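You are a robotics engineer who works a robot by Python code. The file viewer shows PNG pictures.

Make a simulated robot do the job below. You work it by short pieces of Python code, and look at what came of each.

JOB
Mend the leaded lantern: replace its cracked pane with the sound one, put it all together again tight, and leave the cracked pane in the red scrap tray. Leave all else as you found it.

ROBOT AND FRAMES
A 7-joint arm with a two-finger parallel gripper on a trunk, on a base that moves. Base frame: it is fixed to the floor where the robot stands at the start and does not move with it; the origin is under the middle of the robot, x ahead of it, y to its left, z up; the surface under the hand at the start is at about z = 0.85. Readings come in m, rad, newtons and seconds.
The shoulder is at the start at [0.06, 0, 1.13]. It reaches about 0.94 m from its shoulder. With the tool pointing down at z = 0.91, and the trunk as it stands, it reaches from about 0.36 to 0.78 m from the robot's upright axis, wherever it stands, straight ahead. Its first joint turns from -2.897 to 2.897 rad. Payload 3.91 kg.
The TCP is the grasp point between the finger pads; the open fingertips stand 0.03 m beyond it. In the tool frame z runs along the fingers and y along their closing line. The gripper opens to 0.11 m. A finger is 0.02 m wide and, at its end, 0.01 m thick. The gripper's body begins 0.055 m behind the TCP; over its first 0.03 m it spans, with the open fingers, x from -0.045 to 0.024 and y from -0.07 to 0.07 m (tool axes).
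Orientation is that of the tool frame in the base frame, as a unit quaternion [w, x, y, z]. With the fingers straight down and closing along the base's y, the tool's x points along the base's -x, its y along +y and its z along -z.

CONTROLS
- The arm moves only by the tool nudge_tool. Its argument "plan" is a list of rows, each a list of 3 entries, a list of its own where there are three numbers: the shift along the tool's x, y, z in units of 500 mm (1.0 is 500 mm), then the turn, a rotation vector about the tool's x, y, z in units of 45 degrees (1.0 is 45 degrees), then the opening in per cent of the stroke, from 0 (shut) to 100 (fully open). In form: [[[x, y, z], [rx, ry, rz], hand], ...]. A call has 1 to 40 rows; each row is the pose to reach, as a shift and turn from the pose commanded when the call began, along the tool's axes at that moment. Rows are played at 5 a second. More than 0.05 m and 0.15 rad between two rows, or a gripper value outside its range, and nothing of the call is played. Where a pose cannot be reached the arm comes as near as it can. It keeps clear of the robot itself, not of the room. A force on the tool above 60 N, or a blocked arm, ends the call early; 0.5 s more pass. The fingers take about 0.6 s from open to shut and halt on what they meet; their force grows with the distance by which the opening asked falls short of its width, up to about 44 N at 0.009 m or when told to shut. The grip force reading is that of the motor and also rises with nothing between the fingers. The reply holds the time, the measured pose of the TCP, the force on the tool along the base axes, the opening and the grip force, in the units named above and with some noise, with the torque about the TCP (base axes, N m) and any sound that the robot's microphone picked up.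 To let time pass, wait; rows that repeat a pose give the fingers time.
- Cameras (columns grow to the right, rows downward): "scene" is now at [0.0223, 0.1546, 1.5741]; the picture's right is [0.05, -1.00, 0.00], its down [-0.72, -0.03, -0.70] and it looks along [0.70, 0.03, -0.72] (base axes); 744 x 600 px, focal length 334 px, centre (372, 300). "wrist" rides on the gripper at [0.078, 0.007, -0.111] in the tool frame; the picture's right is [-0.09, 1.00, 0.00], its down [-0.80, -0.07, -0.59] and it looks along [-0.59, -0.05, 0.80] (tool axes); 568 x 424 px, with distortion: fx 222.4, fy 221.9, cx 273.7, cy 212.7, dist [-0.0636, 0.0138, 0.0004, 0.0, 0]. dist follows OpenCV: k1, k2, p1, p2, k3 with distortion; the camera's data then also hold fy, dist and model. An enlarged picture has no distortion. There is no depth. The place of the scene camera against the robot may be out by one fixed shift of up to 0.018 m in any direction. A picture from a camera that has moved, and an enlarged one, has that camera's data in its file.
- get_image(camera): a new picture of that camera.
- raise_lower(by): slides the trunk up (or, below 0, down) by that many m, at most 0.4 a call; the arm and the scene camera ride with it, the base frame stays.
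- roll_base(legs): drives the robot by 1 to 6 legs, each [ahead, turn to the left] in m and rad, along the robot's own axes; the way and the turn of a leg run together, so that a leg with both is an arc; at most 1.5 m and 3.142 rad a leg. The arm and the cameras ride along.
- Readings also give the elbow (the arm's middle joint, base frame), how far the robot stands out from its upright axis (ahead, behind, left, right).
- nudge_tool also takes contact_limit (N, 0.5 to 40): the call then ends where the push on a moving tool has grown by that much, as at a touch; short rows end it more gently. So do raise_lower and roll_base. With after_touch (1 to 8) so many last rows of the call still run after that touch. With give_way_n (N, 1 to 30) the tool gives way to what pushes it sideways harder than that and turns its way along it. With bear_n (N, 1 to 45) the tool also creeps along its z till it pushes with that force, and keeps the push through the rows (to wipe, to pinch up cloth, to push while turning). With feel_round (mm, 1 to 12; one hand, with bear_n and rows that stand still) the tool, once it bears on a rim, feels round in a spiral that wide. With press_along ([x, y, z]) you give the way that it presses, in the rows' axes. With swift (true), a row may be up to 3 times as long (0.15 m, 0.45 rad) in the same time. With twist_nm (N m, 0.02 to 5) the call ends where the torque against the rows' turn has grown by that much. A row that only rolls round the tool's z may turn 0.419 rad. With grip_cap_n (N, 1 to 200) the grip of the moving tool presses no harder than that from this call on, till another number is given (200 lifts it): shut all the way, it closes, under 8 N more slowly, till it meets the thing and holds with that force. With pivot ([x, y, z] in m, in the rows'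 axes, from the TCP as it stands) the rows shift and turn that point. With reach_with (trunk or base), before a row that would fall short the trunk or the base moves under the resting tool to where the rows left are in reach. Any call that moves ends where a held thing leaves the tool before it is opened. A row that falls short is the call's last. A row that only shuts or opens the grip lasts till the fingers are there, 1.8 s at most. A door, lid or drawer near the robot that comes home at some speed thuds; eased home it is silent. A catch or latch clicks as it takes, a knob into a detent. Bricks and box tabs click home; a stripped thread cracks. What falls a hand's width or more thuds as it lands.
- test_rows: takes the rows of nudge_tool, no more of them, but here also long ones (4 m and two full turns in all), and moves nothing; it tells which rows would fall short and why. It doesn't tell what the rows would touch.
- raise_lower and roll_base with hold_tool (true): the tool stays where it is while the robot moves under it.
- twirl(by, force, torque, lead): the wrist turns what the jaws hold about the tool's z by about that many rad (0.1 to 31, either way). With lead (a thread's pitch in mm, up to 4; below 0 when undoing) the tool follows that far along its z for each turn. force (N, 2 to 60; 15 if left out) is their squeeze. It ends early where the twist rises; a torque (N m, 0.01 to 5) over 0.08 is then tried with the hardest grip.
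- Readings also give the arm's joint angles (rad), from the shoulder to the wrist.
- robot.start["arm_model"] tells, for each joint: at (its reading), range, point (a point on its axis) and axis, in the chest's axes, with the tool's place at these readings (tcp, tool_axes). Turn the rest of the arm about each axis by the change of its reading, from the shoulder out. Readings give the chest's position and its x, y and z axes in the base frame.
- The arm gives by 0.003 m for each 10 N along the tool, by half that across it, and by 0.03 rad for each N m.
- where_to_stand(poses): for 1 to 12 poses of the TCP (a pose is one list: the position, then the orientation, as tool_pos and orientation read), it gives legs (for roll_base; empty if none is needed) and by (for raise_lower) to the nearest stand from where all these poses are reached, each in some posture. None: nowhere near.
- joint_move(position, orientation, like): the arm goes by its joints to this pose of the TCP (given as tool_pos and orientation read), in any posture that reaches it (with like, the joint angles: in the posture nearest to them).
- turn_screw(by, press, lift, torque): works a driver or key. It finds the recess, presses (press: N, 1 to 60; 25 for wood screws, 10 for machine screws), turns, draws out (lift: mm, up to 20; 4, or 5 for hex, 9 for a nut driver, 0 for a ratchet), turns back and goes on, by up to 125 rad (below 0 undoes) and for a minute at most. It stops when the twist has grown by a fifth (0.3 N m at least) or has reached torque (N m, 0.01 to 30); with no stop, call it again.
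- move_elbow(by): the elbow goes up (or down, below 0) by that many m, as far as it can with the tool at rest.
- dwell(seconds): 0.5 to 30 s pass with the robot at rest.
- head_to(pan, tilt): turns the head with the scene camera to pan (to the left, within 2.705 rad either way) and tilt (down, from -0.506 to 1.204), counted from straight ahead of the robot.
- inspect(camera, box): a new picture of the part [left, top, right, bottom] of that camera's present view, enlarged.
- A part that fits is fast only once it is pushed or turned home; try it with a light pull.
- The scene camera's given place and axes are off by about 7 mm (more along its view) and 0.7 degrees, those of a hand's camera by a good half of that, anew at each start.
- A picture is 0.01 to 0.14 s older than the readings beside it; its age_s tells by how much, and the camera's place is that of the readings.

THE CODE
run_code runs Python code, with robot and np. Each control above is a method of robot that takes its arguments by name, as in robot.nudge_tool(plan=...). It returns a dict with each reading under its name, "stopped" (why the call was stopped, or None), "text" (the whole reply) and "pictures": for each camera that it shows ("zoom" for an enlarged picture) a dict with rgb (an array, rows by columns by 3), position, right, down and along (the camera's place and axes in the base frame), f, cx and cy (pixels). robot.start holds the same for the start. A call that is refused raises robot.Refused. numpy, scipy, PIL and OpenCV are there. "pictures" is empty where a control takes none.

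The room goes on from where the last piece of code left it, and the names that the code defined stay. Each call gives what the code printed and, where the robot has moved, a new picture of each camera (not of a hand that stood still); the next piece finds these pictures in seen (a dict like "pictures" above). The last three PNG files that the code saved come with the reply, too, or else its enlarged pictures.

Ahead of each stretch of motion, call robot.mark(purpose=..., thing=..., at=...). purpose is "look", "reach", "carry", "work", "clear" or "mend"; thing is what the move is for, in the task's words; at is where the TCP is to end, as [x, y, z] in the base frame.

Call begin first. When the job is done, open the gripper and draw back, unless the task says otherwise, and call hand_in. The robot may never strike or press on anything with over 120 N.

Request:
begin()

```text
The code runs in /workdir/runs/start0.
clock: 0.0
tool_pos: [0.4154, -0.1124, 1.2558]
orientation: [0.001, 0.001, 1.0, 0.001]
ft_force: [0.3, 0.6, -0.5]
ft_torque: [0.0, -0.02, -0.01]
opening: 0.1101
gripper_force: 0.1
joint angles: [0.461, -0.031, 0.15, 1.854, 0.005, 1.318, -0.311]
elbow: [0.0872, -0.0061, 1.5114]
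trunk travel left (down, up): [-0.575, 0.035]
robot x, y, heading: [-0.0022, -0.0018, -0.003]
stands out: [0.466, 0.25, 0.258, 0.258]
chest position: [-0.0001, 0.0012, 1.1305]
chest axes: [[1.0, 0.0, 0.0], [0.0, 1.0, 0.0], [0.0, 0.0, 1.0]]
head pan, tilt: [0.047, 0.799]
at 0 s; pictures: scene, wrist
```

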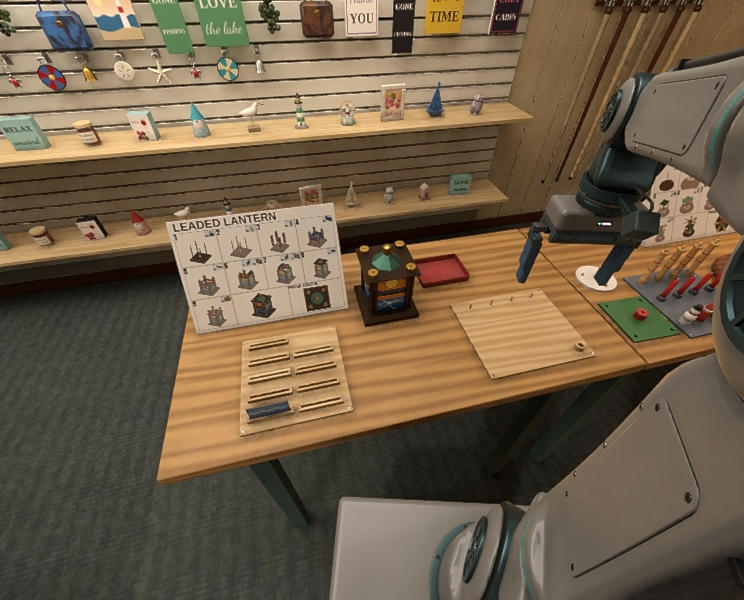

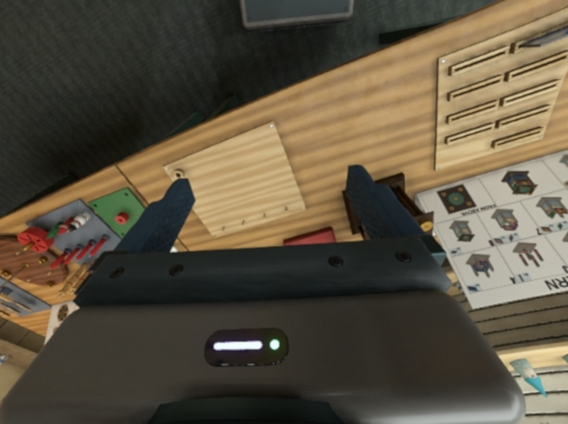

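```python
from PIL import Image
def save(p,name):
    Image.fromarray(np.asarray(p['rgb']).astype('uint8')).save(name)
def insp(cam,box,name=None):
    r=robot.inspect(camera=cam,box=box)
    p=r['pictures']['zoom']
    if name: save(p,name)
    return p
z1=insp('scene',[160,195,355,340],'a.png')
z2=insp('scene',[335,230,445,330],'b.png')
z3=insp('scene',[225,320,365,440],'c.png')
print({k:v for k,v in z1.items() if k!='rgb'}, z1['rgb'].shape)
print(robot.start.keys())
print(robot.start['arm_model'])
print({k:v for k,v in robot.start['pictures']['scene'].items() if k!='rgb'})
print({k:v for k,v in robot.start['pictures']['wrist'].items() if k!='rgb'})
```

```text
{'position': array([0.0223, 0.1546, 1.5741]), 'right': array([ 0.0464, -0.9989,  0.    ]), 'down': array([-0.7163, -0.0333, -0.697 ]), 'along': array([ 0.6962,  0.0323, -0.7171]), 'f': 1272.7, 'cx': 808.9, 'cy': 424.0, 'age_s': 0.117} (600, 744, 3)
dict_keys(['stopped', 'text', 'clock', 'tool_pos', 'orientation', 'ft_force', 'ft_torque', 'opening', 'gripper_force', 'joint angles', 'elbow', 'trunk travel left (down, up)', 'robot x, y, heading', 'stands out', 'chest position', 'chest axes', 'head pan, tilt', 'pictures', 'arm_model'])
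{'at': [0.45989, -0.03211, 0.1494, 1.85337, 0.00471, 1.31842, -0.3098], 'range': [[-2.86234, 2.86234], [-1.46608, 2.05949], [-2.56563, 2.56563], [0.03491, 2.56563], [-2.86234, 2.86234], [-2.00713, 2.00713], [-3.00197, 3.00197]], 'point': [[0.06, 0.0, -0.1599], [0.06, -0.0001, 0.0001], [0.0567, 0.0016, 0.114], [0.085, -0.0062, 0.3811], [0.1972, -0.0422, 0.3899], [0.4167, -0.1129, 0.3308], [0.4168, -0.1129, 0.2608]], 'axis': [[0.0, 0.0, -1.0], [0.4439, 0.8961, 0.0001], [-0.0289, 0.0142, 0.9995], [0.3056, 0.9521, -0.0047], [0.922, -0.2972, -0.2482], [0.3067, 0.9518, -0.0001], [0.0014, -0.0006, -1.0]], 'slides': [False, False, False, False, False, False, False], 'tcp': [0.417, -0.113, 0.1258], 'tool_axes': [[-1.0, 0.0019, -0.0014], [0.0019, 1.0, -0.0006], [0.0014, -0.0006, -1.0]]}
{'position': array([0.0223, 0.1546, 1.5741]), 'right': array([ 0.0464, -0.9989,  0.    ]), 'down': array([-0.7163, -0.0333, -0.697 ]), 'along': array([ 0.6962,  0.0323, -0.7171]), 'f': 333.6, 'cx': 372.0, 'cy': 300.0, 'age_s': 0.117}
{'position': array([ 0.3387, -0.1043,  1.3689]), 'right': array([ 0.0899,  0.996 , -0.0022]), 'down': array([ 0.8   , -0.071 ,  0.5959]), 'along': array([ 0.5933, -0.0553, -0.8031]), 'f': 222.4, 'cx': 273.7, 'cy': 212.7, 'fy': 221.9, 'dist': array([-0.0636,  0.0138,  0.0004,  0.    ,  0.    ]), 'model': 'radial', 'age_s': 0.107}
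at 0 s; pictures: a.png, b.png, c.png
```

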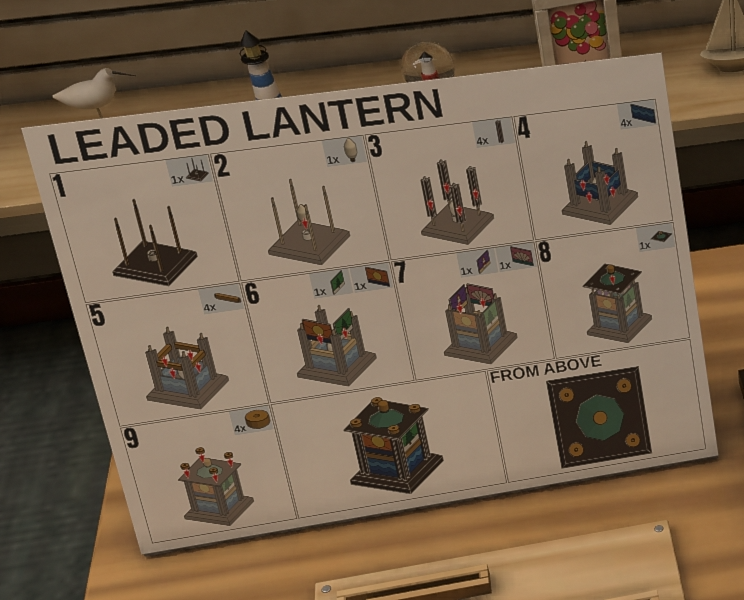

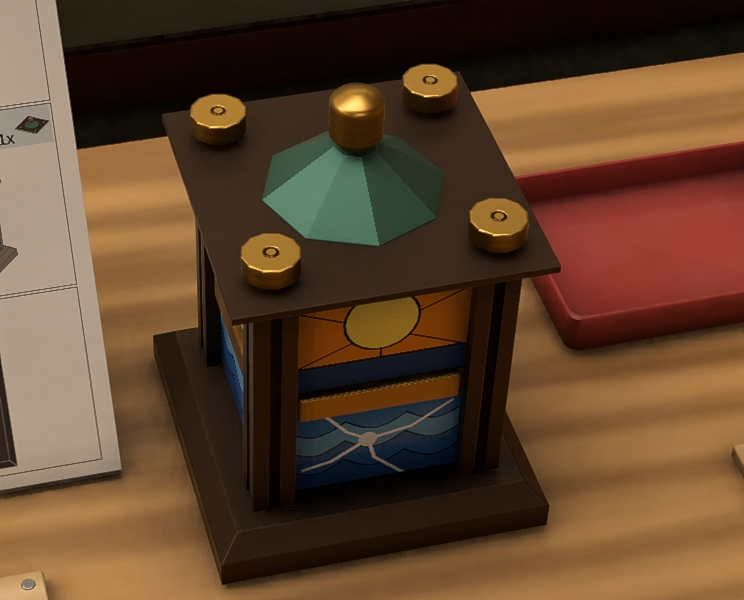

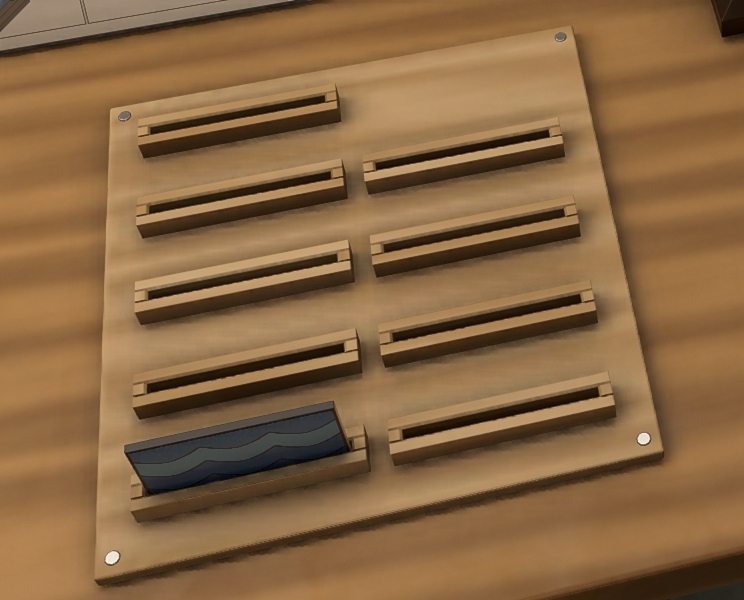

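```python
z=insp('scene',[165,205,265,285],'a.png')
z=insp('scene',[250,200,350,280],'b.png')
z=insp('scene',[190,262,290,340],'c.png')
```

```text
at 0 s; pictures: a.png, b.png, c.png
```

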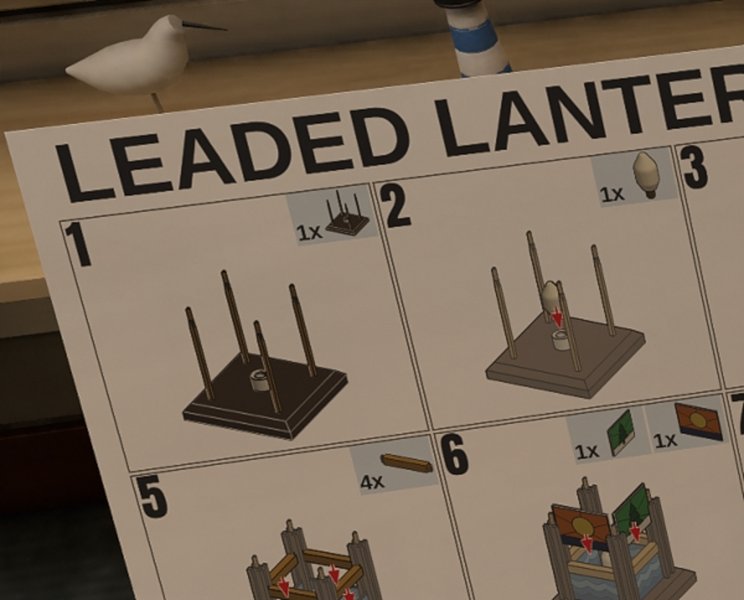

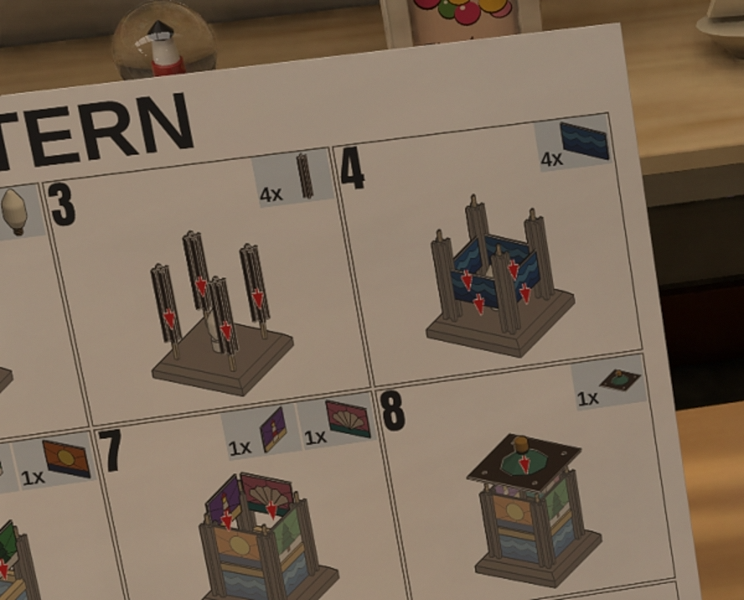

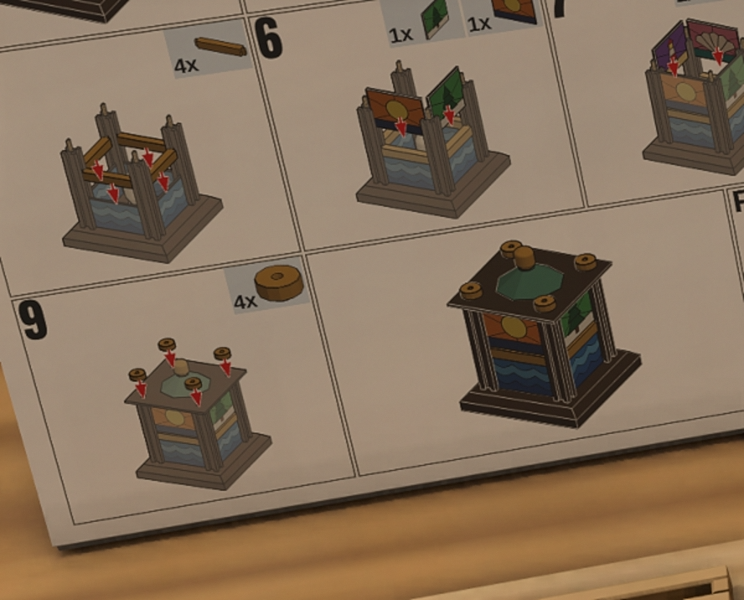

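```python
z=insp('scene',[255,255,350,325],'a.png')
z=insp('scene',[440,275,610,390],'b.png')
z=insp('scene',[400,235,490,305],'c.png')
```

```text
at 0 s; pictures: a.png, b.png, c.png
```

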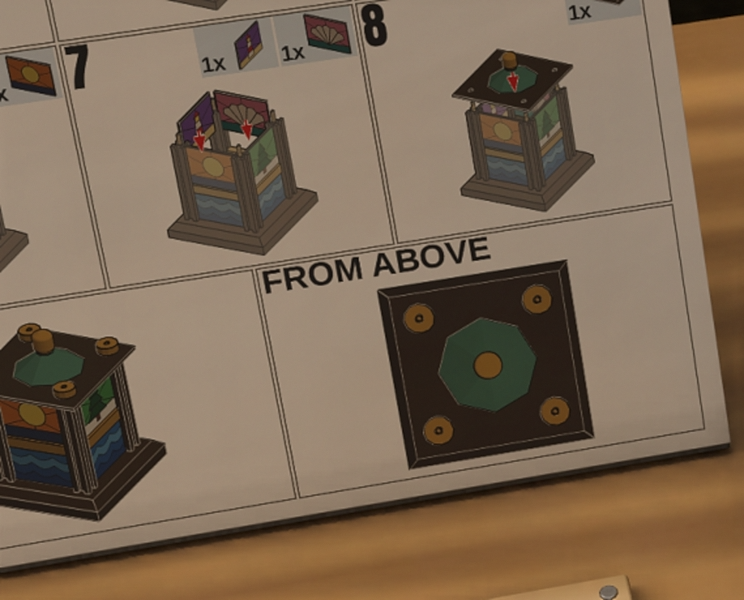

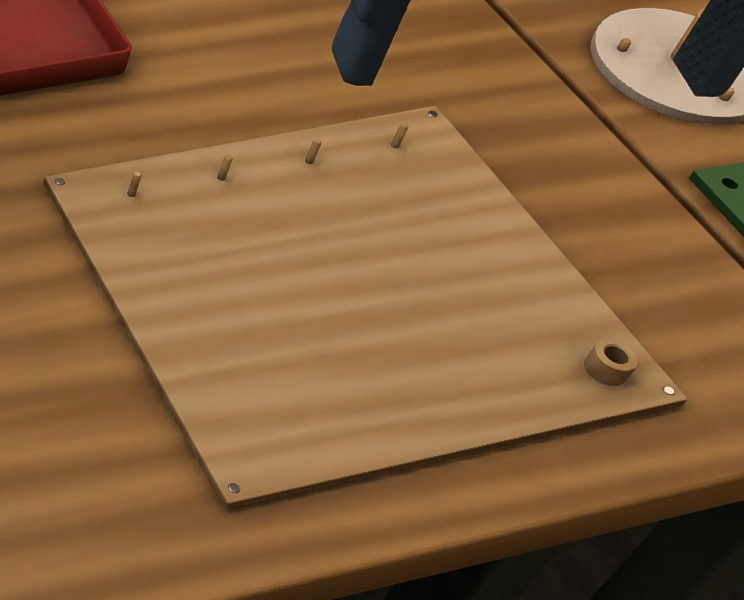

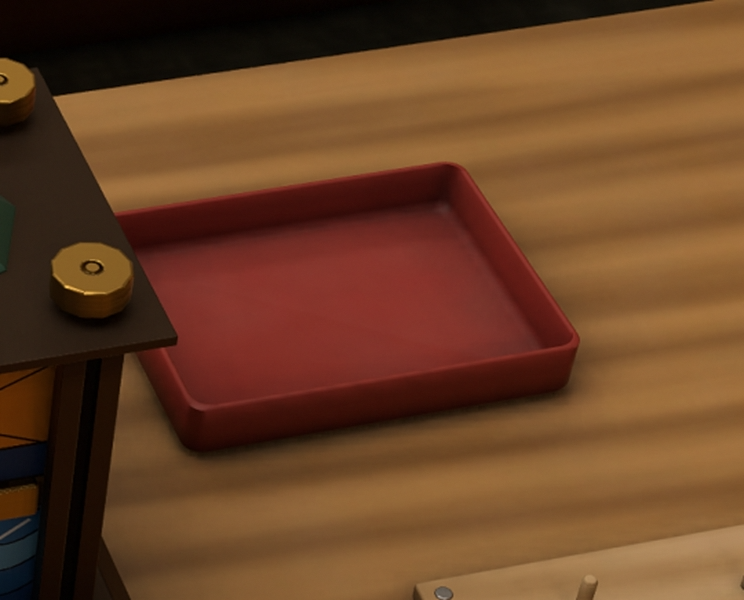

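```python
import cv2
from scipy.spatial.transform import Rotation as Rot
def ray(p,u,v):
    if 'dist' in p and p.get('dist') is not None:
        K=np.array([[p['f'],0,p['cx']],[0,p.get('fy',p['f']),p['cy']],[0,0,1.]])
        x,y=cv2.undistortPoints(np.array([[[u,v]]],float),K,np.array(p['dist'],float))[0,0]
    else:
        x=(u-p['cx'])/p['f']; y=(v-p['cy'])/p.get('fy',p['f'])
    d=np.array(p['along'])+x*np.array(p['right'])+y*np.array(p['down'])
    return np.array(p['position']),d/np.linalg.norm(d)
def onz(p,u,v,z):
    o,d=ray(p,u,v); return o+d*(z-o[2])/d[2]
def proj(p,X):
    X=np.asarray(X,float)-np.array(p['position'])
    x=X@np.array(p['right']);y=X@np.array(p['down']);z=X@np.array(p['along'])
    x=x/z;y=y/z
    if 'dist' in p and p.get('dist') is not None:
        k1,k2,p1,p2,k3=p['dist'];r2=x*x+y*y;s=1+k1*r2+k2*r2*r2+k3*r2**3
        x,y=x*s+2*p1*x*y+p2*(r2+2*x*x),y*s+p1*(r2+2*y*y)+2*p2*x*y
    return np.stack([p['cx']+p['f']*x,p['cy']+p.get('fy',p['f'])*y],-1)
def tri(*obs):
    A=np.zeros((3,3));b=np.zeros(3)
    for p,u,v in obs:
        o,d=ray(p,u,v);M=np.eye(3)-np.outer(d,d);A+=M;b+=M@o
    X=np.linalg.solve(A,b)
    return X,[np.round(proj(p,X)-[u,v],1) for p,u,v in obs]
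np.set_printoptions(precision=4,suppress=True,linewidth=150)
S_l=z2; S_r=z3
print({k:v for k,v in S_l.items() if k!='rgb'})
for n,(u,v) in dict(bl=(222,583),br=(548,523),fl=(154,357)).items(): print(n,onz(S_l,u,v,0.85))
for z in (0.98,0.99,1.0,1.01,1.02):
    print(z,[onz(S_l,u,v,z)[:2] for u,v in [(232,319),(559,268),(457,71),(163,115)]])
    P=np.array([onz(S_l,u,v,z)[:2] for u,v in [(232,319),(559,268),(457,71),(163,115)]]);print('  c',P.mean(0),np.linalg.norm(P-np.roll(P,1,0),axis=1))
for n,(u,v) in dict(a=(96,580),b=(663,453),c=(572,26),d=(110,108)).items(): print(n,onz(S_r,u,v,0.856))
S0=robot.start['pictures']['scene']
for n,(u,v) in dict(t1=(157,482),t2=(645,365),t3=(520,229),b1=(492,379),b2=(595,354),b3=(540,289),b4=(451,304),tray=(441,270)).items(): print(n,onz(S0,u,v,0.85))
w=insp('wrist',[330,150,470,270],'a.png')
w2=insp('wrist',[420,0,568,180],'b.png')
```

```text
{'position': array([0.0223, 0.1546, 1.5741]), 'right': array([ 0.0464, -0.9989,  0.    ]), 'down': array([-0.7163, -0.0333, -0.697 ]), 'along': array([ 0.6962,  0.0323, -0.7171]), 'f': 2001.4, 'cx': 264.0, 'cy': 420.0, 'age_s': 0.117}
bl [0.6182 0.2019 0.85  ]
br [0.6627 0.0477 0.85  ]
fl [0.7683 0.2465 0.85  ]
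0.98 [array([0.6597, 0.1981]), array([0.6998, 0.0541]), array([0.8459, 0.0965]), array([0.8033, 0.24  ])]
  c [0.7522 0.1472] [0.1496 0.1496 0.1521 0.1496]
0.99 [array([0.649 , 0.1974]), array([0.6884, 0.0557]), array([0.832 , 0.0975]), array([0.7901, 0.2385])]
  c [0.7399 0.1473] [0.147  0.147  0.1495 0.1471]
1.0 [array([0.6382, 0.1967]), array([0.677 , 0.0574]), array([0.8181, 0.0985]), array([0.777 , 0.2371])]
  c [0.7276 0.1474] [0.1445 0.1445 0.147  0.1446]
1.01 [array([0.6275, 0.1959]), array([0.6656, 0.0591]), array([0.8043, 0.0995]), array([0.7638, 0.2357])]
  c [0.7153 0.1475] [0.142  0.142  0.1444 0.1421]
1.02 [array([0.6168, 0.1952]), array([0.6542, 0.0608]), array([0.7904, 0.1004]), array([0.7507, 0.2342])]
  c [0.703  0.1477] [0.1395 0.1395 0.1418 0.1396]
a [0.299  0.4519 0.856 ]
b [0.3677 0.2133 0.856 ]
c [0.6165 0.2857 0.856 ]
d [0.5482 0.5258 0.856 ]
t1 [0.2041 0.5887 0.85  ]
t2 [ 0.5271 -0.5175  0.85  ]
t3 [ 1.1289 -0.3594  0.85  ]
b1 [ 0.4682 -0.1203  0.85  ]
b2 [ 0.5556 -0.4045  0.85  ]
b3 [ 0.7976 -0.3353  0.85  ]
b4 [ 0.7196 -0.0497  0.85  ]
tray [ 0.8745 -0.035   0.85  ]
at 0 s; pictures: a.png, b.png
```

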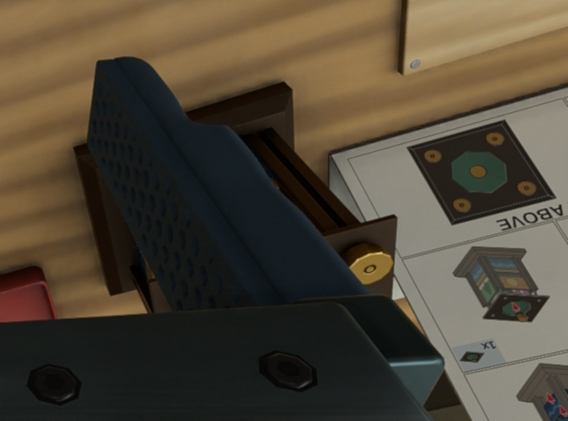

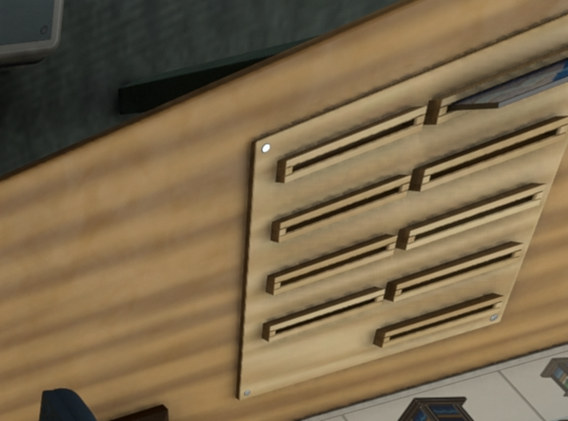

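```python
W0=robot.start['pictures']['wrist']
print('legs',onz(S0,303,527,0),onz(S0,497,472,0),onz(S0,537,458,0))
print('base corner',tri((S0,340,498),(W0,353,16)))
print('rack corner',tri((S_r,643,439),(w2,266,148)),tri((S_r,560,37),(w2,247,393)),tri((S_r,124,116),(w2,495,317)))
print('nut',tri((S_l,271,252),(w,371,268)))
TH=np.radians(16.3)
U=np.array([np.cos(TH),np.sin(TH),0]);V=np.array([-np.sin(TH),np.cos(TH),0]);Z=np.array([0,0,1.])
def Rdown(yaw):
    # yaw=0: tool x=-X, y=+Y
    return Rot.from_euler('z',yaw)*Rot.from_matrix(np.diag([-1.,1,-1]))
def q_of(R):
    x,y,z,w_=R.as_quat(); return [w_,x,y,z]
def R_of(q): return Rot.from_quat([q[1],q[2],q[3],q[0]])
def pose(p,yaw): return list(map(float,p))+list(map(float,q_of(Rdown(yaw))))
poses=[pose([0.75,0.21,1.04],TH),pose([0.78,0.11,1.04],TH),pose([0.78,0.11,1.12],TH),pose([0.86,-0.04,0.94],TH),pose([0.76,-0.29,0.90],0),pose([0.35,0.40,0.93],TH+np.pi/2),pose([0.35,0.40,0.93],TH-np.pi/2),pose([0.667,0.133,0.94],TH+np.pi/2),pose([0.667,0.133,1.15],TH-np.pi/2)]
r=robot.where_to_stand(poses=poses);print(r['text'])
z=insp('scene',[230,380,620,600],'a.png')
```

```text
legs [0.2855 0.4403 0.    ] [ 0.5257 -0.3706  0.    ] [ 0.5933 -0.5632 -0.    ]
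base corner (array([0.2758, 0.2235, 0.3791]), [array([13.6, 11.1]), array([13. ,  7.8])])
rack corner (array([0.3728, 0.2234, 0.8609]), [array([-1.4, -2.5]), array([-0.8, -1.4])]) (array([0.6077, 0.2916, 0.8589]), [array([-0.7, -2.4]), array([-0.6, -1.2])]) (array([0.5418, 0.5153, 0.8604]), [array([-0.6, -2.4]), array([-0.7, -1.2])])
nut (array([0.6512, 0.1811, 1.0286]), [array([-0.5, -3.5]), array([-1. , -2.5])])
legs: [[0.225, 0.0]]
by: 0.0
at 0 s; pictures: scene, wrist, a.png
```

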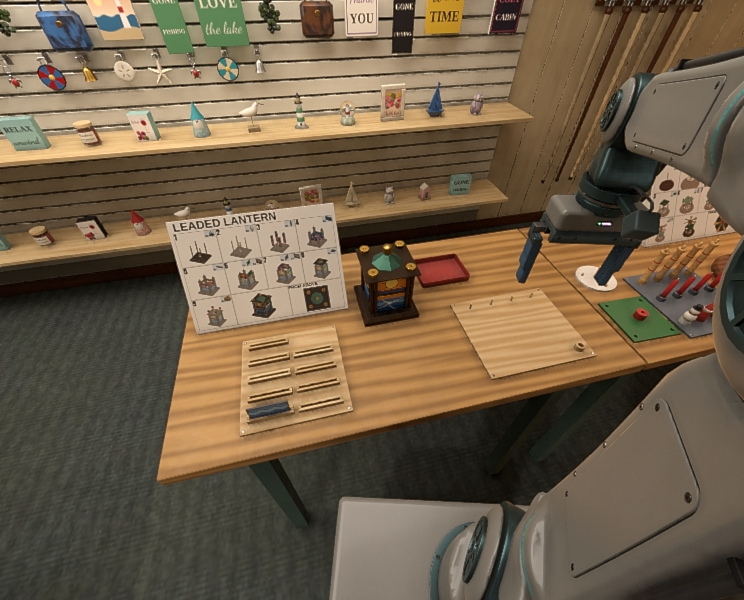

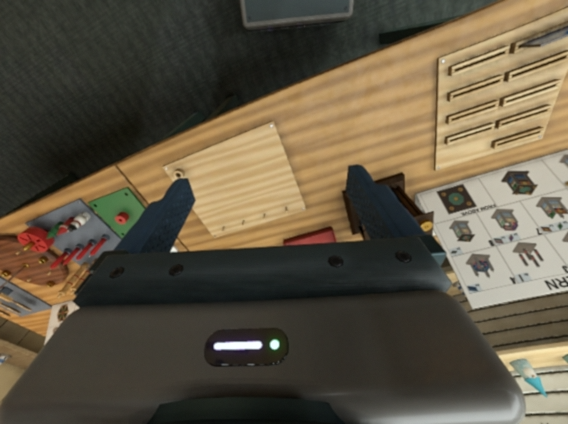

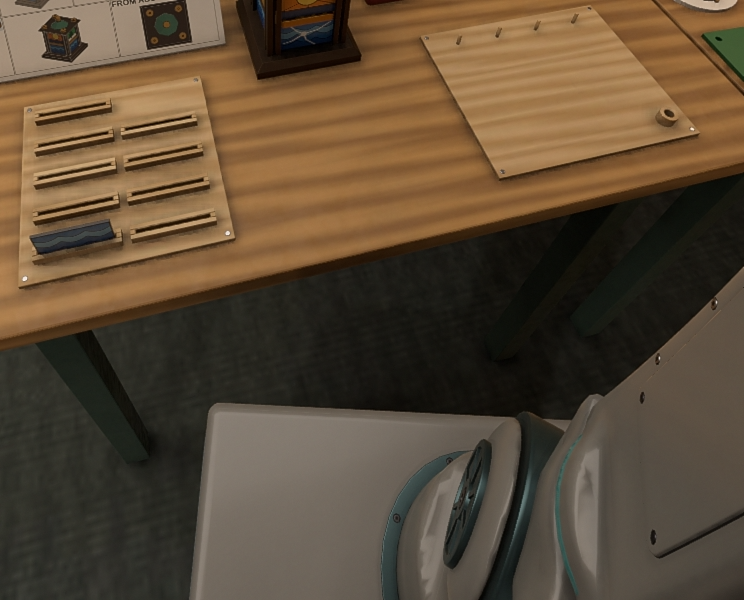

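```python
wz=insp('wrist',[200,0,400,150],'a.png')
for z in (0.2,0.3,0.4,0.5,0.6,0.7,0.8,0.9):
    print(z,onz(S0,340,498,z),onz(W0,353,16,z),onz(W0,243,26,z))
for ps in ([pose([0.75,0.21,1.04],TH)],[pose([0.78,0.11,1.04],TH)],[pose([0.78,0.11,1.12],TH)],[pose([0.86,-0.04,0.94],TH)],[pose([0.76,-0.29,0.90],0)],[pose([0.35,0.40,0.93],TH+np.pi/2)],[pose([0.667,0.133,1.15],TH-np.pi/2)]):
    r=robot.where_to_stand(poses=ps);print(np.round(ps[0][:3],2),r['text'].replace('\n',' '))
```

```text
0.2 [0.3463 0.2863 0.2   ] [0.2351 0.2267 0.2   ] [ 0.2304 -0.2246  0.2   ]
0.3 [0.3227 0.2767 0.3   ] [0.244  0.1983 0.3   ] [ 0.2397 -0.2143  0.3   ]
0.4 [0.2991 0.2671 0.4   ] [0.2529 0.17   0.4   ] [ 0.249 -0.204  0.4  ]
0.5 [0.2755 0.2575 0.5   ] [0.2617 0.1417 0.5   ] [ 0.2582 -0.1937  0.5   ]
0.6 [0.252  0.2479 0.6   ] [0.2706 0.1134 0.6   ] [ 0.2675 -0.1834  0.6   ]
0.7 [0.2284 0.2384 0.7   ] [0.2794 0.0851 0.7   ] [ 0.2767 -0.1731  0.7   ]
0.8 [0.2048 0.2288 0.8   ] [0.2883 0.0568 0.8   ] [ 0.286  -0.1628  0.8   ]
0.9 [0.1812 0.2192 0.9   ] [0.2972 0.0285 0.9   ] [ 0.2953 -0.1525  0.9   ]
[0.75 0.21 1.04] legs: [[0.0, 0.464], [0.1677, 0.0], [0.0, -0.464]] by: 0.0
[0.78 0.11 1.04] legs: [[0.0, 0.464], [0.1677, 0.0], [0.0, -0.464]] by: 0.0
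[0.78 0.11 1.12] legs: [[0.225, 0.0]] by: 0.0
[ 0.86 -0.04  0.94] legs: [[0.225, 0.0]] by: 0.0
[ 0.76 -0.29  0.9 ] legs: [[0.0, -0.464], [0.1677, 0.0], [0.0, 0.464]] by: 0.0
[0.35 0.4  0.93] legs: [] by: 0.0
[0.67 0.13 1.15] legs: [[0.0, 0.785], [0.1061, 0.0], [0.0, -0.785]] by: 0.0
at 0 s; pictures: scene, wrist, a.png
```

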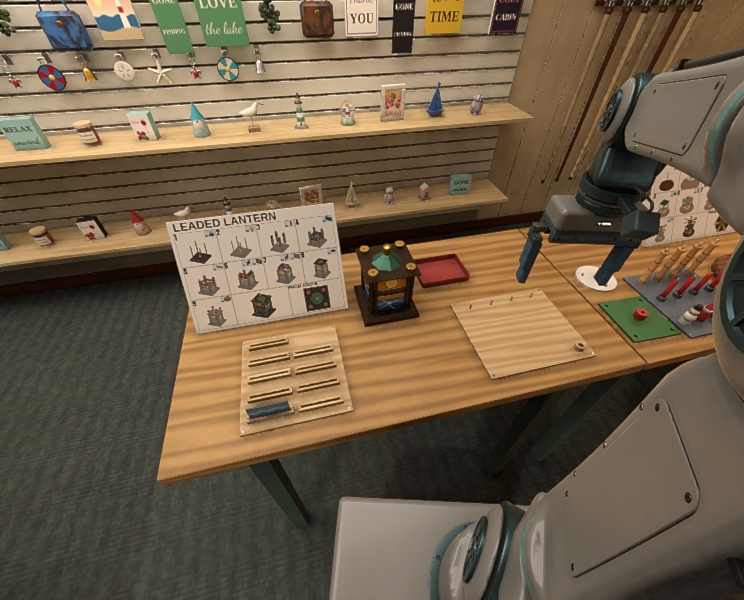

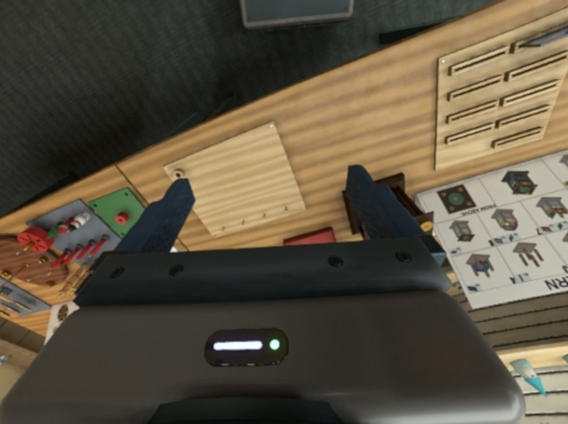

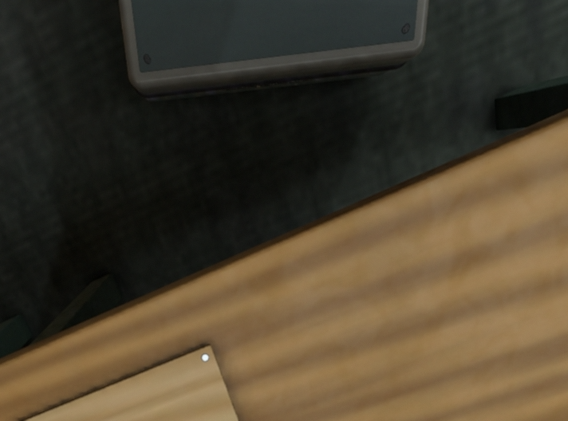

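```python
from scipy.optimize import least_squares
def uv(P): P=np.asarray(P); return np.array([P@U,P@V,P[2]])
def xyz(u,v,z): return u*U+v*V+z*Z
bl=onz(z1,143,555,0.85);br=onz(z1,717,457,0.85)
e=(br-bl)/np.linalg.norm(br-bl);n=np.array([-e[1],e[0],0])
def f(x):
    d=x[0]*(np.cos(x[1])*Z+np.sin(x[1])*n)
    return np.r_[proj(z1,bl+d)-[22,128],proj(z1,br+d)-[661,53]]
s=least_squares(f,[0.25,0.3]);print(s.x,s.fun)
d=s.x[0]*(np.cos(s.x[1])*Z+np.sin(s.x[1])*n)
print(uv(bl),uv(br),uv(bl+d),uv(br+d))
AM=robot.start['arm_model']
def fk(q):
    T=np.eye(4)
    for i in range(7):
        a=np.array(AM['axis'][i]);a=a/np.linalg.norm(a);p=np.array(AM['point'][i])
        R=Rot.from_rotvec(a*(q[i]-AM['at'][i])).as_matrix();M=np.eye(4);M[:3,:3]=R;M[:3,3]=p-R@p;T=T@M
    M=np.eye(4);M[:3,:3]=np.array(AM['tool_axes']).T;M[:3,3]=AM['tcp']
    return T@M
print(fk(robot.start['joint angles']))
print(robot.start['text'])
```

```text
[0.3023 0.5215] [-0.2617  0.3982 -1.4674 -0.1353]
[0.7339 0.4739 0.85  ] [0.7309 0.0536 0.85  ] [0.8845 0.4728 1.1121] [0.8814 0.0525 1.1121]
[[-1.      0.0013  0.0003  0.417 ]
 [ 0.0013  1.      0.0002 -0.1132]
 [-0.0003  0.0002 -1.      0.1252]
 [ 0.      0.      0.      1.    ]]
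clock: 0.0
tool_pos: [0.4154, -0.1124, 1.2558]
orientation: [0.001, 0.001, 1.0, 0.001]
ft_force: [0.3, 0.6, -0.5]
ft_torque: [0.0, -0.02, -0.01]
opening: 0.1101
gripper_force: 0.1
joint angles: [0.461, -0.031, 0.15, 1.854, 0.005, 1.318, -0.311]
elbow: [0.0872, -0.0061, 1.5114]
trunk travel left (down, up): [-0.575, 0.035]
robot x, y, heading: [-0.0022, -0.0018, -0.003]
stands out: [0.466, 0.25, 0.258, 0.258]
chest position: [-0.0001, 0.0012, 1.1305]
chest axes: [[1.0, 0.0, 0.0], [0.0, 1.0, 0.0], [0.0, 0.0, 1.0]]
head pan, tilt: [0.047, 0.799]
at 0 s; pictures: none, as the robot has not moved
```

```python
robot.mark(purpose="reach",thing="leaded lantern",at=[0.566,0.026,1.256])
r=robot.roll_base(legs=[[0.14,0.287]])
print(r['text'])
last=r
```

```text
clock: 2.0
tool_pos: [0.5693, 0.0262, 1.2552]
orientation: [0.001, -0.139, 0.99, 0.0]
ft_force: [0.2, -0.1, -0.4]
ft_torque: [0.02, -0.01, 0.02]
opening: 0.1101
gripper_force: 0.2
joint angles: [0.459, -0.031, 0.15, 1.854, 0.005, 1.318, -0.309]
elbow: [0.2203, 0.0381, 1.5105]
trunk travel left (down, up): [-0.575, 0.035]
robot x, y, heading: [0.1399, 0.0214, 0.28]
stands out: [0.466, 0.25, 0.258, 0.258]
chest position: [0.1391, 0.0201, 1.1297]
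chest axes: [[0.9607, 0.2775, -0.0002], [-0.2775, 0.9607, 0.0], [0.0002, 0.0001, 1.0]]
head pan, tilt: [0.047, 0.799]
at 2 s; pictures: scene, wrist
```

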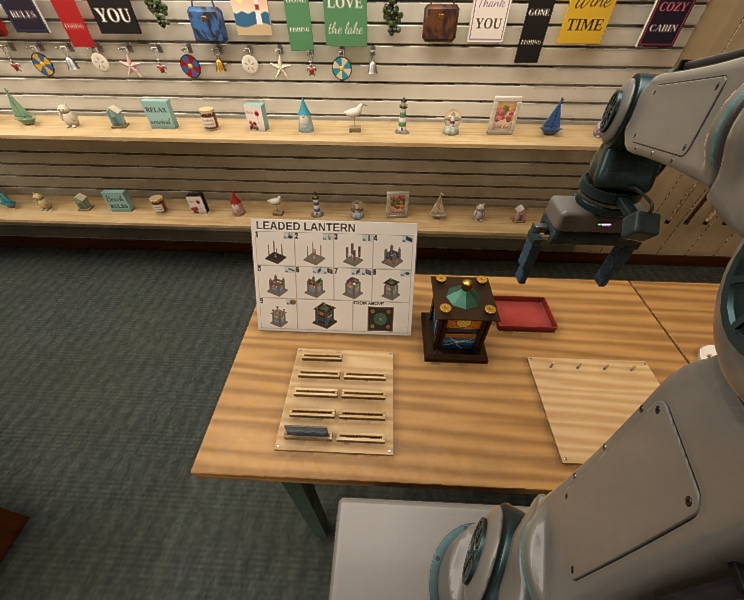

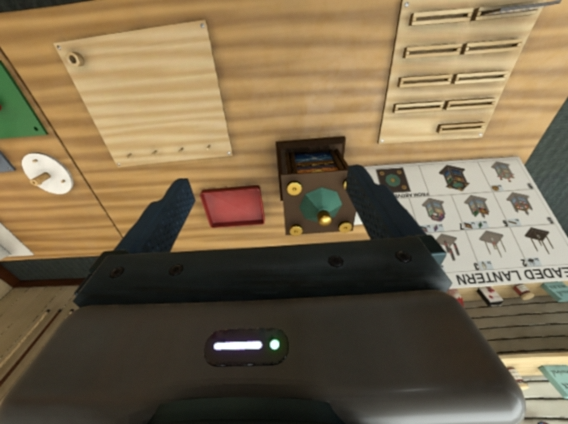

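```python
S1=seen['scene'];W1=seen['wrist']
S1l=insp('scene',[400,268,524,368],'a.png')
W1l=insp('wrist',[250,130,390,240],'b.png')
S1p=insp('scene',[520,320,644,420],'c.png')
print({k:v for k,v in W1l.items() if k!='rgb'})
```

```text
{'position': array([0.4947, 0.0119, 1.3674]), 'right': array([-0.1887,  0.9821, -0.0005]), 'down': array([0.7891, 0.1519, 0.5953]), 'along': array([ 0.5846,  0.1119, -0.8036]), 'f': 829.5, 'cx': 106.1, 'cy': 317.3, 'age_s': 0.12}
at 2 s; pictures: a.png, b.png, c.png
```

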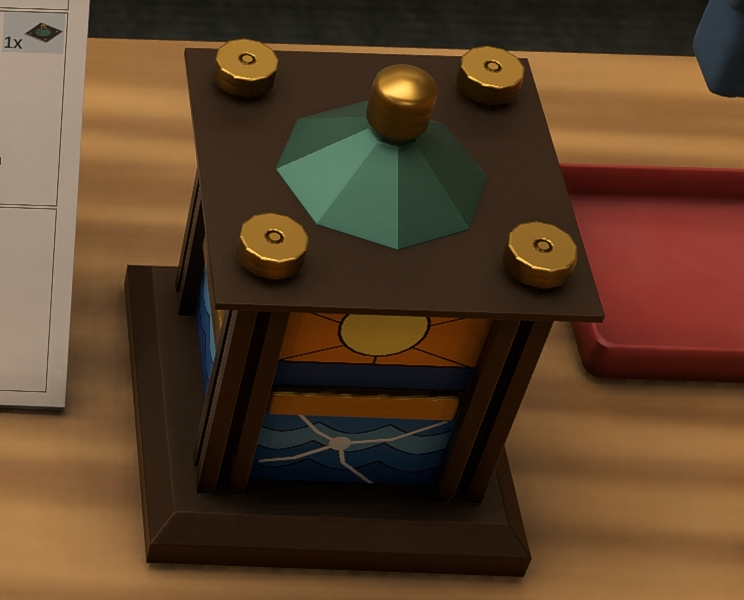

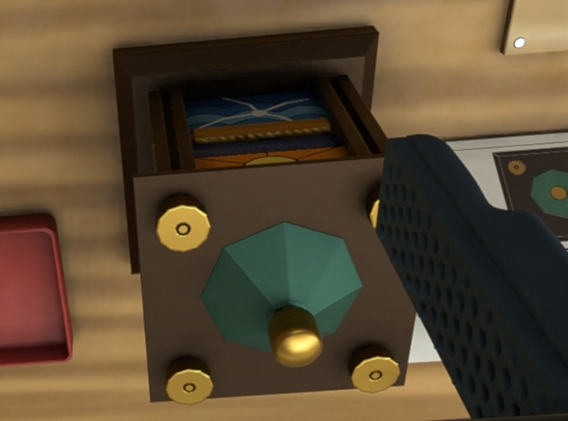

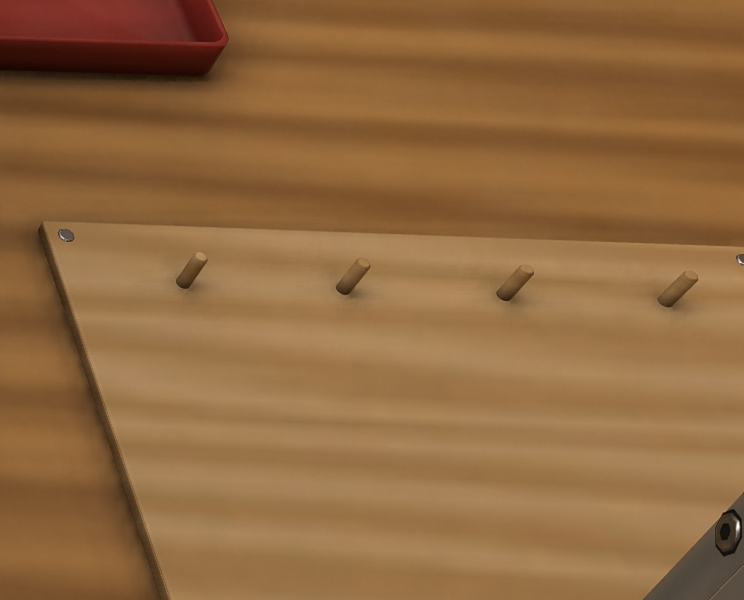

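```python
for i in range(5):
    r=robot.get_image(camera='wrist')
    p=r['pictures']['wrist']
    print(r.get('tool_pos'),r.get('orientation'),p['position'],p['along'],r.get('clock'))
print(r['text'],r.keys())
nutS0={'NL':(271,252),'NR':(499,215),'FR':(430,79),'FL':(218,110)}
nutS1={'NL':(274,236),'NR':(543,245),'FR':(493,66),'FL':(247,59)}
nutW1={'NR':(183,229),'FR':(189,387),'FL':(376,375)}
for k in nutS0:
    obs=[(S_l,*nutS0[k]),(S1l,*nutS1[k])]
    X,e=tri(*obs);print(k,uv(X),e)
    if k in nutW1: obs.append((W1l,*nutW1[k]))
    else: obs.append((w,371,268))
    X,e=tri(*obs);print(k,uv(X),e)
```

```text
None None [0.4947 0.0119 1.3674] [ 0.5846  0.1119 -0.8036] None
None None [0.4947 0.0119 1.3674] [ 0.5846  0.1119 -0.8036] None
None None [0.4947 0.0119 1.3674] [ 0.5846  0.1119 -0.8036] None
None None [0.4947 0.0119 1.3674] [ 0.5846  0.1119 -0.8036] None
None None [0.4947 0.0119 1.3674] [ 0.5846  0.1119 -0.8036] None
taken dict_keys(['stopped', 'text', 'taken', 'pictures'])
NL [ 0.6826 -0.0107  1.0205] [array([-0.3,  0.2]), array([0.5, 0.1])]
NL [ 0.6758 -0.0088  1.0283] [array([-0.8, -2.9]), array([ 0.8, -1. ]), array([-1. , -2.9])]
NR [ 0.6794 -0.1099  1.0236] [array([-0.4,  0.3]), array([0.6, 0.1])]
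NR [ 0.683  -0.1108  1.0209] [array([-1.4, -0.5]), array([-0.6, -2. ]), array([-1.9, -2.4])]
FR [ 0.777  -0.1089  1.0252] [array([-0.1,  0.2]), array([0.3, 0.1])]
FR [ 0.7848 -0.1113  1.0198] [array([-0.8, -0.7]), array([-0.5, -2.6]), array([-1.4, -2.7])]
FL [ 0.7755 -0.009   1.0266] [array([-0.2,  0.2]), array([0.4, 0.1])]
FL [ 0.7827 -0.01    1.022 ] [array([-1.3, -1.5]), array([-0.4, -3.4]), array([-1.9, -4.1])]
at 2 s; pictures: none, as the robot has not moved
```

```python
from scipy.spatial.transform import Slerp
from scipy.ndimage import gaussian_filter1d
LOG=[]
def logr(r):
    e={k:r.get(k) for k in ('tool_pos','orientation','joint angles','chest position','chest axes','opening','clock','ft_force','ft_torque')}
    p=r.get('pictures',{}).get('wrist')
    if p is None: p=robot.get_image(camera='wrist')['pictures']['wrist']
    e['cam']={k:np.array(p[k]) for k in('position','right','down','along')}
    e['cmd']=(CMD['p'].copy(),CMD['R'])
    LOG.append(e)
CMD={'p':np.array([0.5705,0.0263,1.2556]),'R':Rdown(0.2800),'g':100.}
logr(last)
def yaw_of(R):
    y=R.as_matrix()[:,1]; return np.arctan2(-y[0],y[1])
def rows_for(seq):
    rows=[]
    for p,R,g in seq:
        s=CMD['R'].inv().apply(p-CMD['p'])/0.5
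        t=(CMD['R'].inv()*R).as_rotvec()/(np.pi/4)
        rows.append([[float(a) for a in s],[float(a) for a in t],float(np.clip(g,0,100))])
    return rows
def make_path(wps,vmax=0.04,wmax=0.13,smooth=0.02,nmin=2):
    # wps: list of (pos, R, g); starts at CMD
    P=[CMD['p']]+[np.array(w_[0],float) for w_ in wps];Rs=[CMD['R']]+[w_[1] for w_ in wps];G=[CMD['g']]+[w_[2] for w_ in wps]
    rv=[np.zeros(3)]
    for i in range(1,len(Rs)):
        v=(CMD['R'].inv()*Rs[i]).as_rotvec()
        a=np.linalg.norm(v)
        if a>1e-6:
            v2=v*(a-2*np.pi)/a
            if np.linalg.norm(v2-rv[-1])<np.linalg.norm(v-rv[-1]): v=v2
        rv.append(v)
    X=np.c_[np.array(P),np.array(rv),np.array(G)]
    c=lambda X:np.maximum(np.maximum(np.linalg.norm(np.diff(X[:,:3],axis=0),axis=1)/vmax,np.linalg.norm(np.diff(X[:,3:6],axis=0),axis=1)/wmax),1e-6)
    s=np.r_[0,np.cumsum(c(X))]
    N=800;ss=np.linspace(0,s[-1],N)
    D=np.stack([np.interp(ss,s,X[:,j]) for j in range(7)],1)
    if len(wps)>1 and smooth>0:
        sig=min(smooth/vmax/(s[-1]/N),N/8);k=int(4*sig)+1
        E=np.r_[2*D[0]-D[k:0:-1],D,2*D[-1]-D[-2:-k-2:-1]]
        D=gaussian_filter1d(E,sig,axis=0)[k:-k];D[0]=X[0];D[-1]=X[-1]
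    s=np.r_[0,np.cumsum(c(D))];L=s[-1]
    ramp=min(1.5,max(L,1e-3));n=max(nmin,int(np.ceil(L+ramp)))
    tt=np.linspace(0,n,2001);vv=np.minimum(1,np.minimum(tt,n-tt)/min(ramp,n/2)+1e-9);cs=np.cumsum(vv);cs=(cs-cs[0])/(cs[-1]-cs[0])*L
    sq=np.interp(np.arange(1,n+1),tt,cs)
    Q=np.stack([np.interp(sq,s,D[:,j]) for j in range(7)],1)
    return [(q[:3],CMD['R']*Rot.from_rotvec(q[3:6]),q[6]) for q in Q]
def brief(r):
    print('stopped:',r['stopped'],'| t',r['clock'],'| uvz',uv(r['tool_pos']),'yaw',round(np.degrees(yaw_of(R_of(r['orientation']))-TH),1),'| F',r['ft_force'],'T',r['ft_torque'],'| open',r['opening'],r['gripper_force'],'| q',r['joint angles'])
    known=('clock','tool_pos','orientation','ft_force','ft_torque','opening','gripper_force','joint angles','elbow','trunk travel','robot x','stands out','chest','head pan')
    for l in r['text'].split('\n'):
        if not l.startswith(known): print('   >',l)
def play(seq,**kw):
    global last
    r=robot.nudge_tool(plan=rows_for(seq),**kw)
    if r['stopped'] is None:
        CMD['p'],CMD['R'],CMD['g']=np.array(seq[-1][0]),seq[-1][1],seq[-1][2]
    else:
        CMD['p']=np.array(r['tool_pos']);CMD['R']=R_of(r['orientation'])
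    last=r;logr(r);brief(r);return r
def RY(deg): return Rdown(TH+np.radians(deg))
def pct(m): return m/0.11*100
def go(wps,vmax=0.04,wmax=0.13,smooth=0.02,nmin=2,**kw):
    return play(make_path(wps,vmax,wmax,smooth,nmin),**kw)
robot.mark(purpose="reach",thing="near right nut of the lantern",at=list(xyz(0.683,-0.110,1.043)))
r=go([(xyz(0.655,-0.115,1.14),RY(-40),pct(0.07))])
W2=r['pictures']['wrist']
c=proj(W2,xyz(0.733,-0.06,1.02));print(c)
W2l=insp('wrist',[int(c[0]-110),int(c[1]-82),int(c[0]+110),int(c[1]+82)],'a.png')
```

```text
stopped: None | t 4.3 | uvz [ 0.6549 -0.1133  1.1388] yaw -40.0 | F [-0.5, 0.0, 0.7] T [0.0, -0.01, 0.02] | open 0.0701 0.1 | q [0.321, 0.29, 0.148, 1.799, -0.047, 1.054, 0.539]
   > joints allow a turn about the tool's z of: [2.618, -4.538]
Traceback (most recent call last):
  File "code11", line 68, in <module>
    W2=r['pictures']['wrist']
       ~~~~~~~~~~~~~^^^^^^^^^
KeyError: 'wrist'
at 4 s; pictures: scene, wrist
```

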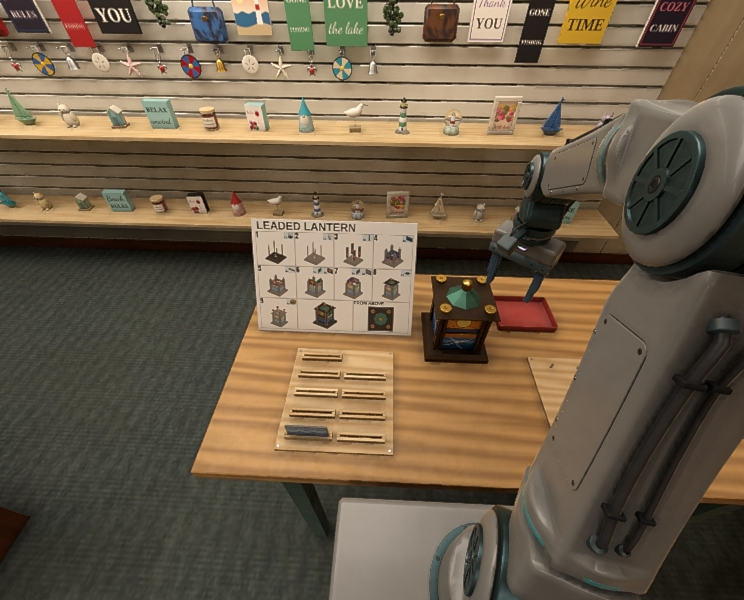

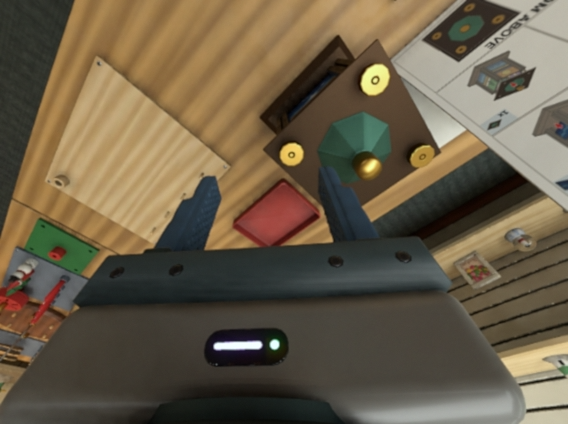

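```python
def zw(X,half=47,name=None,cam='wrist'):
    p=robot.get_image(camera=cam)['pictures'][cam]
    c=proj(p,X);H,Wd=p['rgb'].shape[:2];hy=half*H/Wd
    x0=int(np.clip(round(c[0]-half),0,Wd-2*half));y0=int(np.clip(round(c[1]-hy),0,H-2*hy-1))
    return insp(cam,[x0,y0,x0+2*half,y0+int(round(2*hy))],name)
W2=seen['wrist']
W2l=insp('wrist',[250,30,460,187],'a.png')
W2f=insp('wrist',[190,130,370,264],'b.png')
for e in LOG:
    R=R_of(e['orientation']);print(R.inv().apply(e['cam']['position']-e['tool_pos']),R.inv().apply(e['cam']['along']),R.inv().apply(e['cam']['right']),'| cmd',e['cmd'][1].inv().apply(e['cam']['position']-e['cmd'][0]),e['cmd'][1].inv().apply(e['cam']['along']),e['cmd'][1].inv().apply(e['cam']['right']))
print(last['text'])
print(repr(W2['position']),W2['position'].dtype, W2['position'].tolist())
```

```text
[ 0.0754  0.0068 -0.1124] [-0.5912 -0.0532  0.8048] [-0.089   0.9961  0.0004] | cmd [ 0.0768  0.0071 -0.1118] [-0.5928 -0.054   0.8036] [-0.0901  0.996   0.0005]
[ 0.0766  0.0083 -0.1116] [-0.5904 -0.0533  0.8053] [-0.0903  0.9959 -0.0003] | cmd [ 0.0779  0.0095 -0.1103] [-0.592  -0.0525  0.8042] [-0.0895  0.996  -0.0009]
clock: 4.3
tool_pos: [0.6604, 0.0751, 1.1388]
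orientation: [0.001, 0.205, 0.979, 0.0]
ft_force: [-0.5, 0.0, 0.7]
ft_torque: [0.0, -0.01, 0.02]
opening: 0.0701
gripper_force: 0.1
joint angles: [0.321, 0.29, 0.148, 1.799, -0.047, 1.054, 0.539]
elbow: [0.3419, 0.036, 1.4802]
joints allow a turn about the tool's z of: [2.618, -4.538]
trunk travel left (down, up): [-0.575, 0.035]
robot x, y, heading: [0.14, 0.0214, 0.282]
stands out: [0.572, 0.25, 0.258, 0.258]
chest position: [0.1391, 0.0201, 1.1297]
chest axes: [[0.9605, 0.2782, -0.0001], [-0.2782, 0.9605, 0.0], [0.0001, 0.0001, 1.0]]
head pan, tilt: [0.047, 0.799]
array([0.5934, 0.1135, 1.2503]) float64 [0.5934, 0.1135, 1.2503]
at 4 s; pictures: a.png, b.png
```

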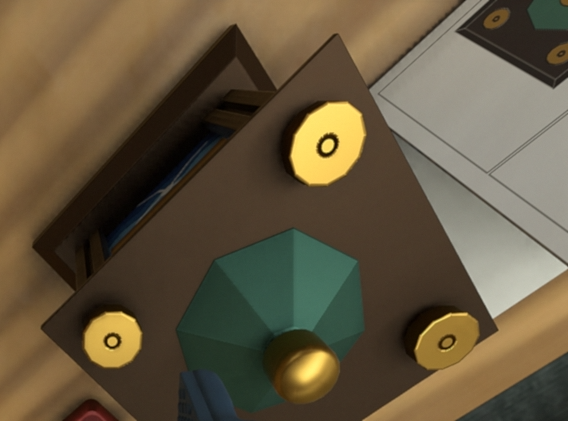

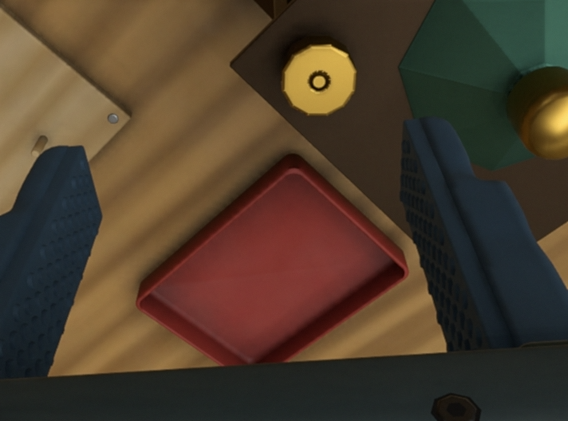

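```python
def fkw(e):
    T=fk(e['joint angles']);C=np.array(e['chest axes']).T
    u_,_,v_=np.linalg.svd(C@T[:3,:3])
    return np.array(e['chest position'])+C@T[:3,3],Rot.from_matrix(u_@v_)
e0={k:robot.start[k] for k in('tool_pos','orientation','joint angles','chest position','chest axes')};e0['cam']={k:np.array(W0[k]) for k in('position','right','down','along')};e0['cmd']=(np.array([0.417,-0.113,1.2558]),Rdown(0))
for e in [e0]+LOG:
    p,R=fkw(e);print(p,R.inv().apply(e['cam']['position']-p),R.inv().apply(e['cam']['along']),R.inv().apply(e['cam']['right']),np.array(e['tool_pos'])-p,e['cmd'][0]-p)
nutW2={'NR':(113,341),'NL':(327.5,145.5),'FL':(447,342)}
for k in ('NR','FL'):
    X,e=tri((W1l,*nutW1[k]),(W2l,*nutW2[k]));print(k,uv(X),e)
for k in nutW2: print(k,uv(onz(W2l,*nutW2[k],1.021)))
for k in nutW1: print(k,uv(onz(W1l,*nutW1[k],1.021)))
```

```text
[ 0.4169 -0.112   1.2557] [ 0.0782  0.0076 -0.1133] [-0.5931 -0.0547  0.8033] [-0.0886  0.9961  0.0024] [-0.0015 -0.0004  0.0001] [ 0.0001 -0.001   0.0001]
[0.5712 0.0279 1.2548] [ 0.0779  0.0058 -0.1126] [-0.5927 -0.0541  0.8036] [-0.09    0.996   0.0007] [-0.0019 -0.0017  0.0004] [-0.0007 -0.0016  0.0008]
[0.6625 0.076  1.1387] [ 0.0783  0.0068 -0.1116] [-0.5912 -0.0546  0.8047] [-0.0902  0.9959  0.0013] [-0.0021 -0.0009  0.0001] [-0.0016 -0.0026  0.0013]
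NR [ 0.6803 -0.109   1.025 ] [array([ 2.3, -3.4]), array([0.1, 4.5])]
FL [ 0.7896 -0.0058  1.0156] [array([ 1.6, -2.6]), array([-0.1,  3.7])]
NR [ 0.6801 -0.1086  1.021 ]
NL [ 0.6806 -0.0057  1.021 ]
FL [ 0.7836 -0.0063  1.021 ]
NR [ 0.6844 -0.11    1.021 ]
FR [ 0.7857 -0.1107  1.021 ]
FL [ 0.7866 -0.0084  1.021 ]
at 4 s; pictures: none, as the robot has not moved
```

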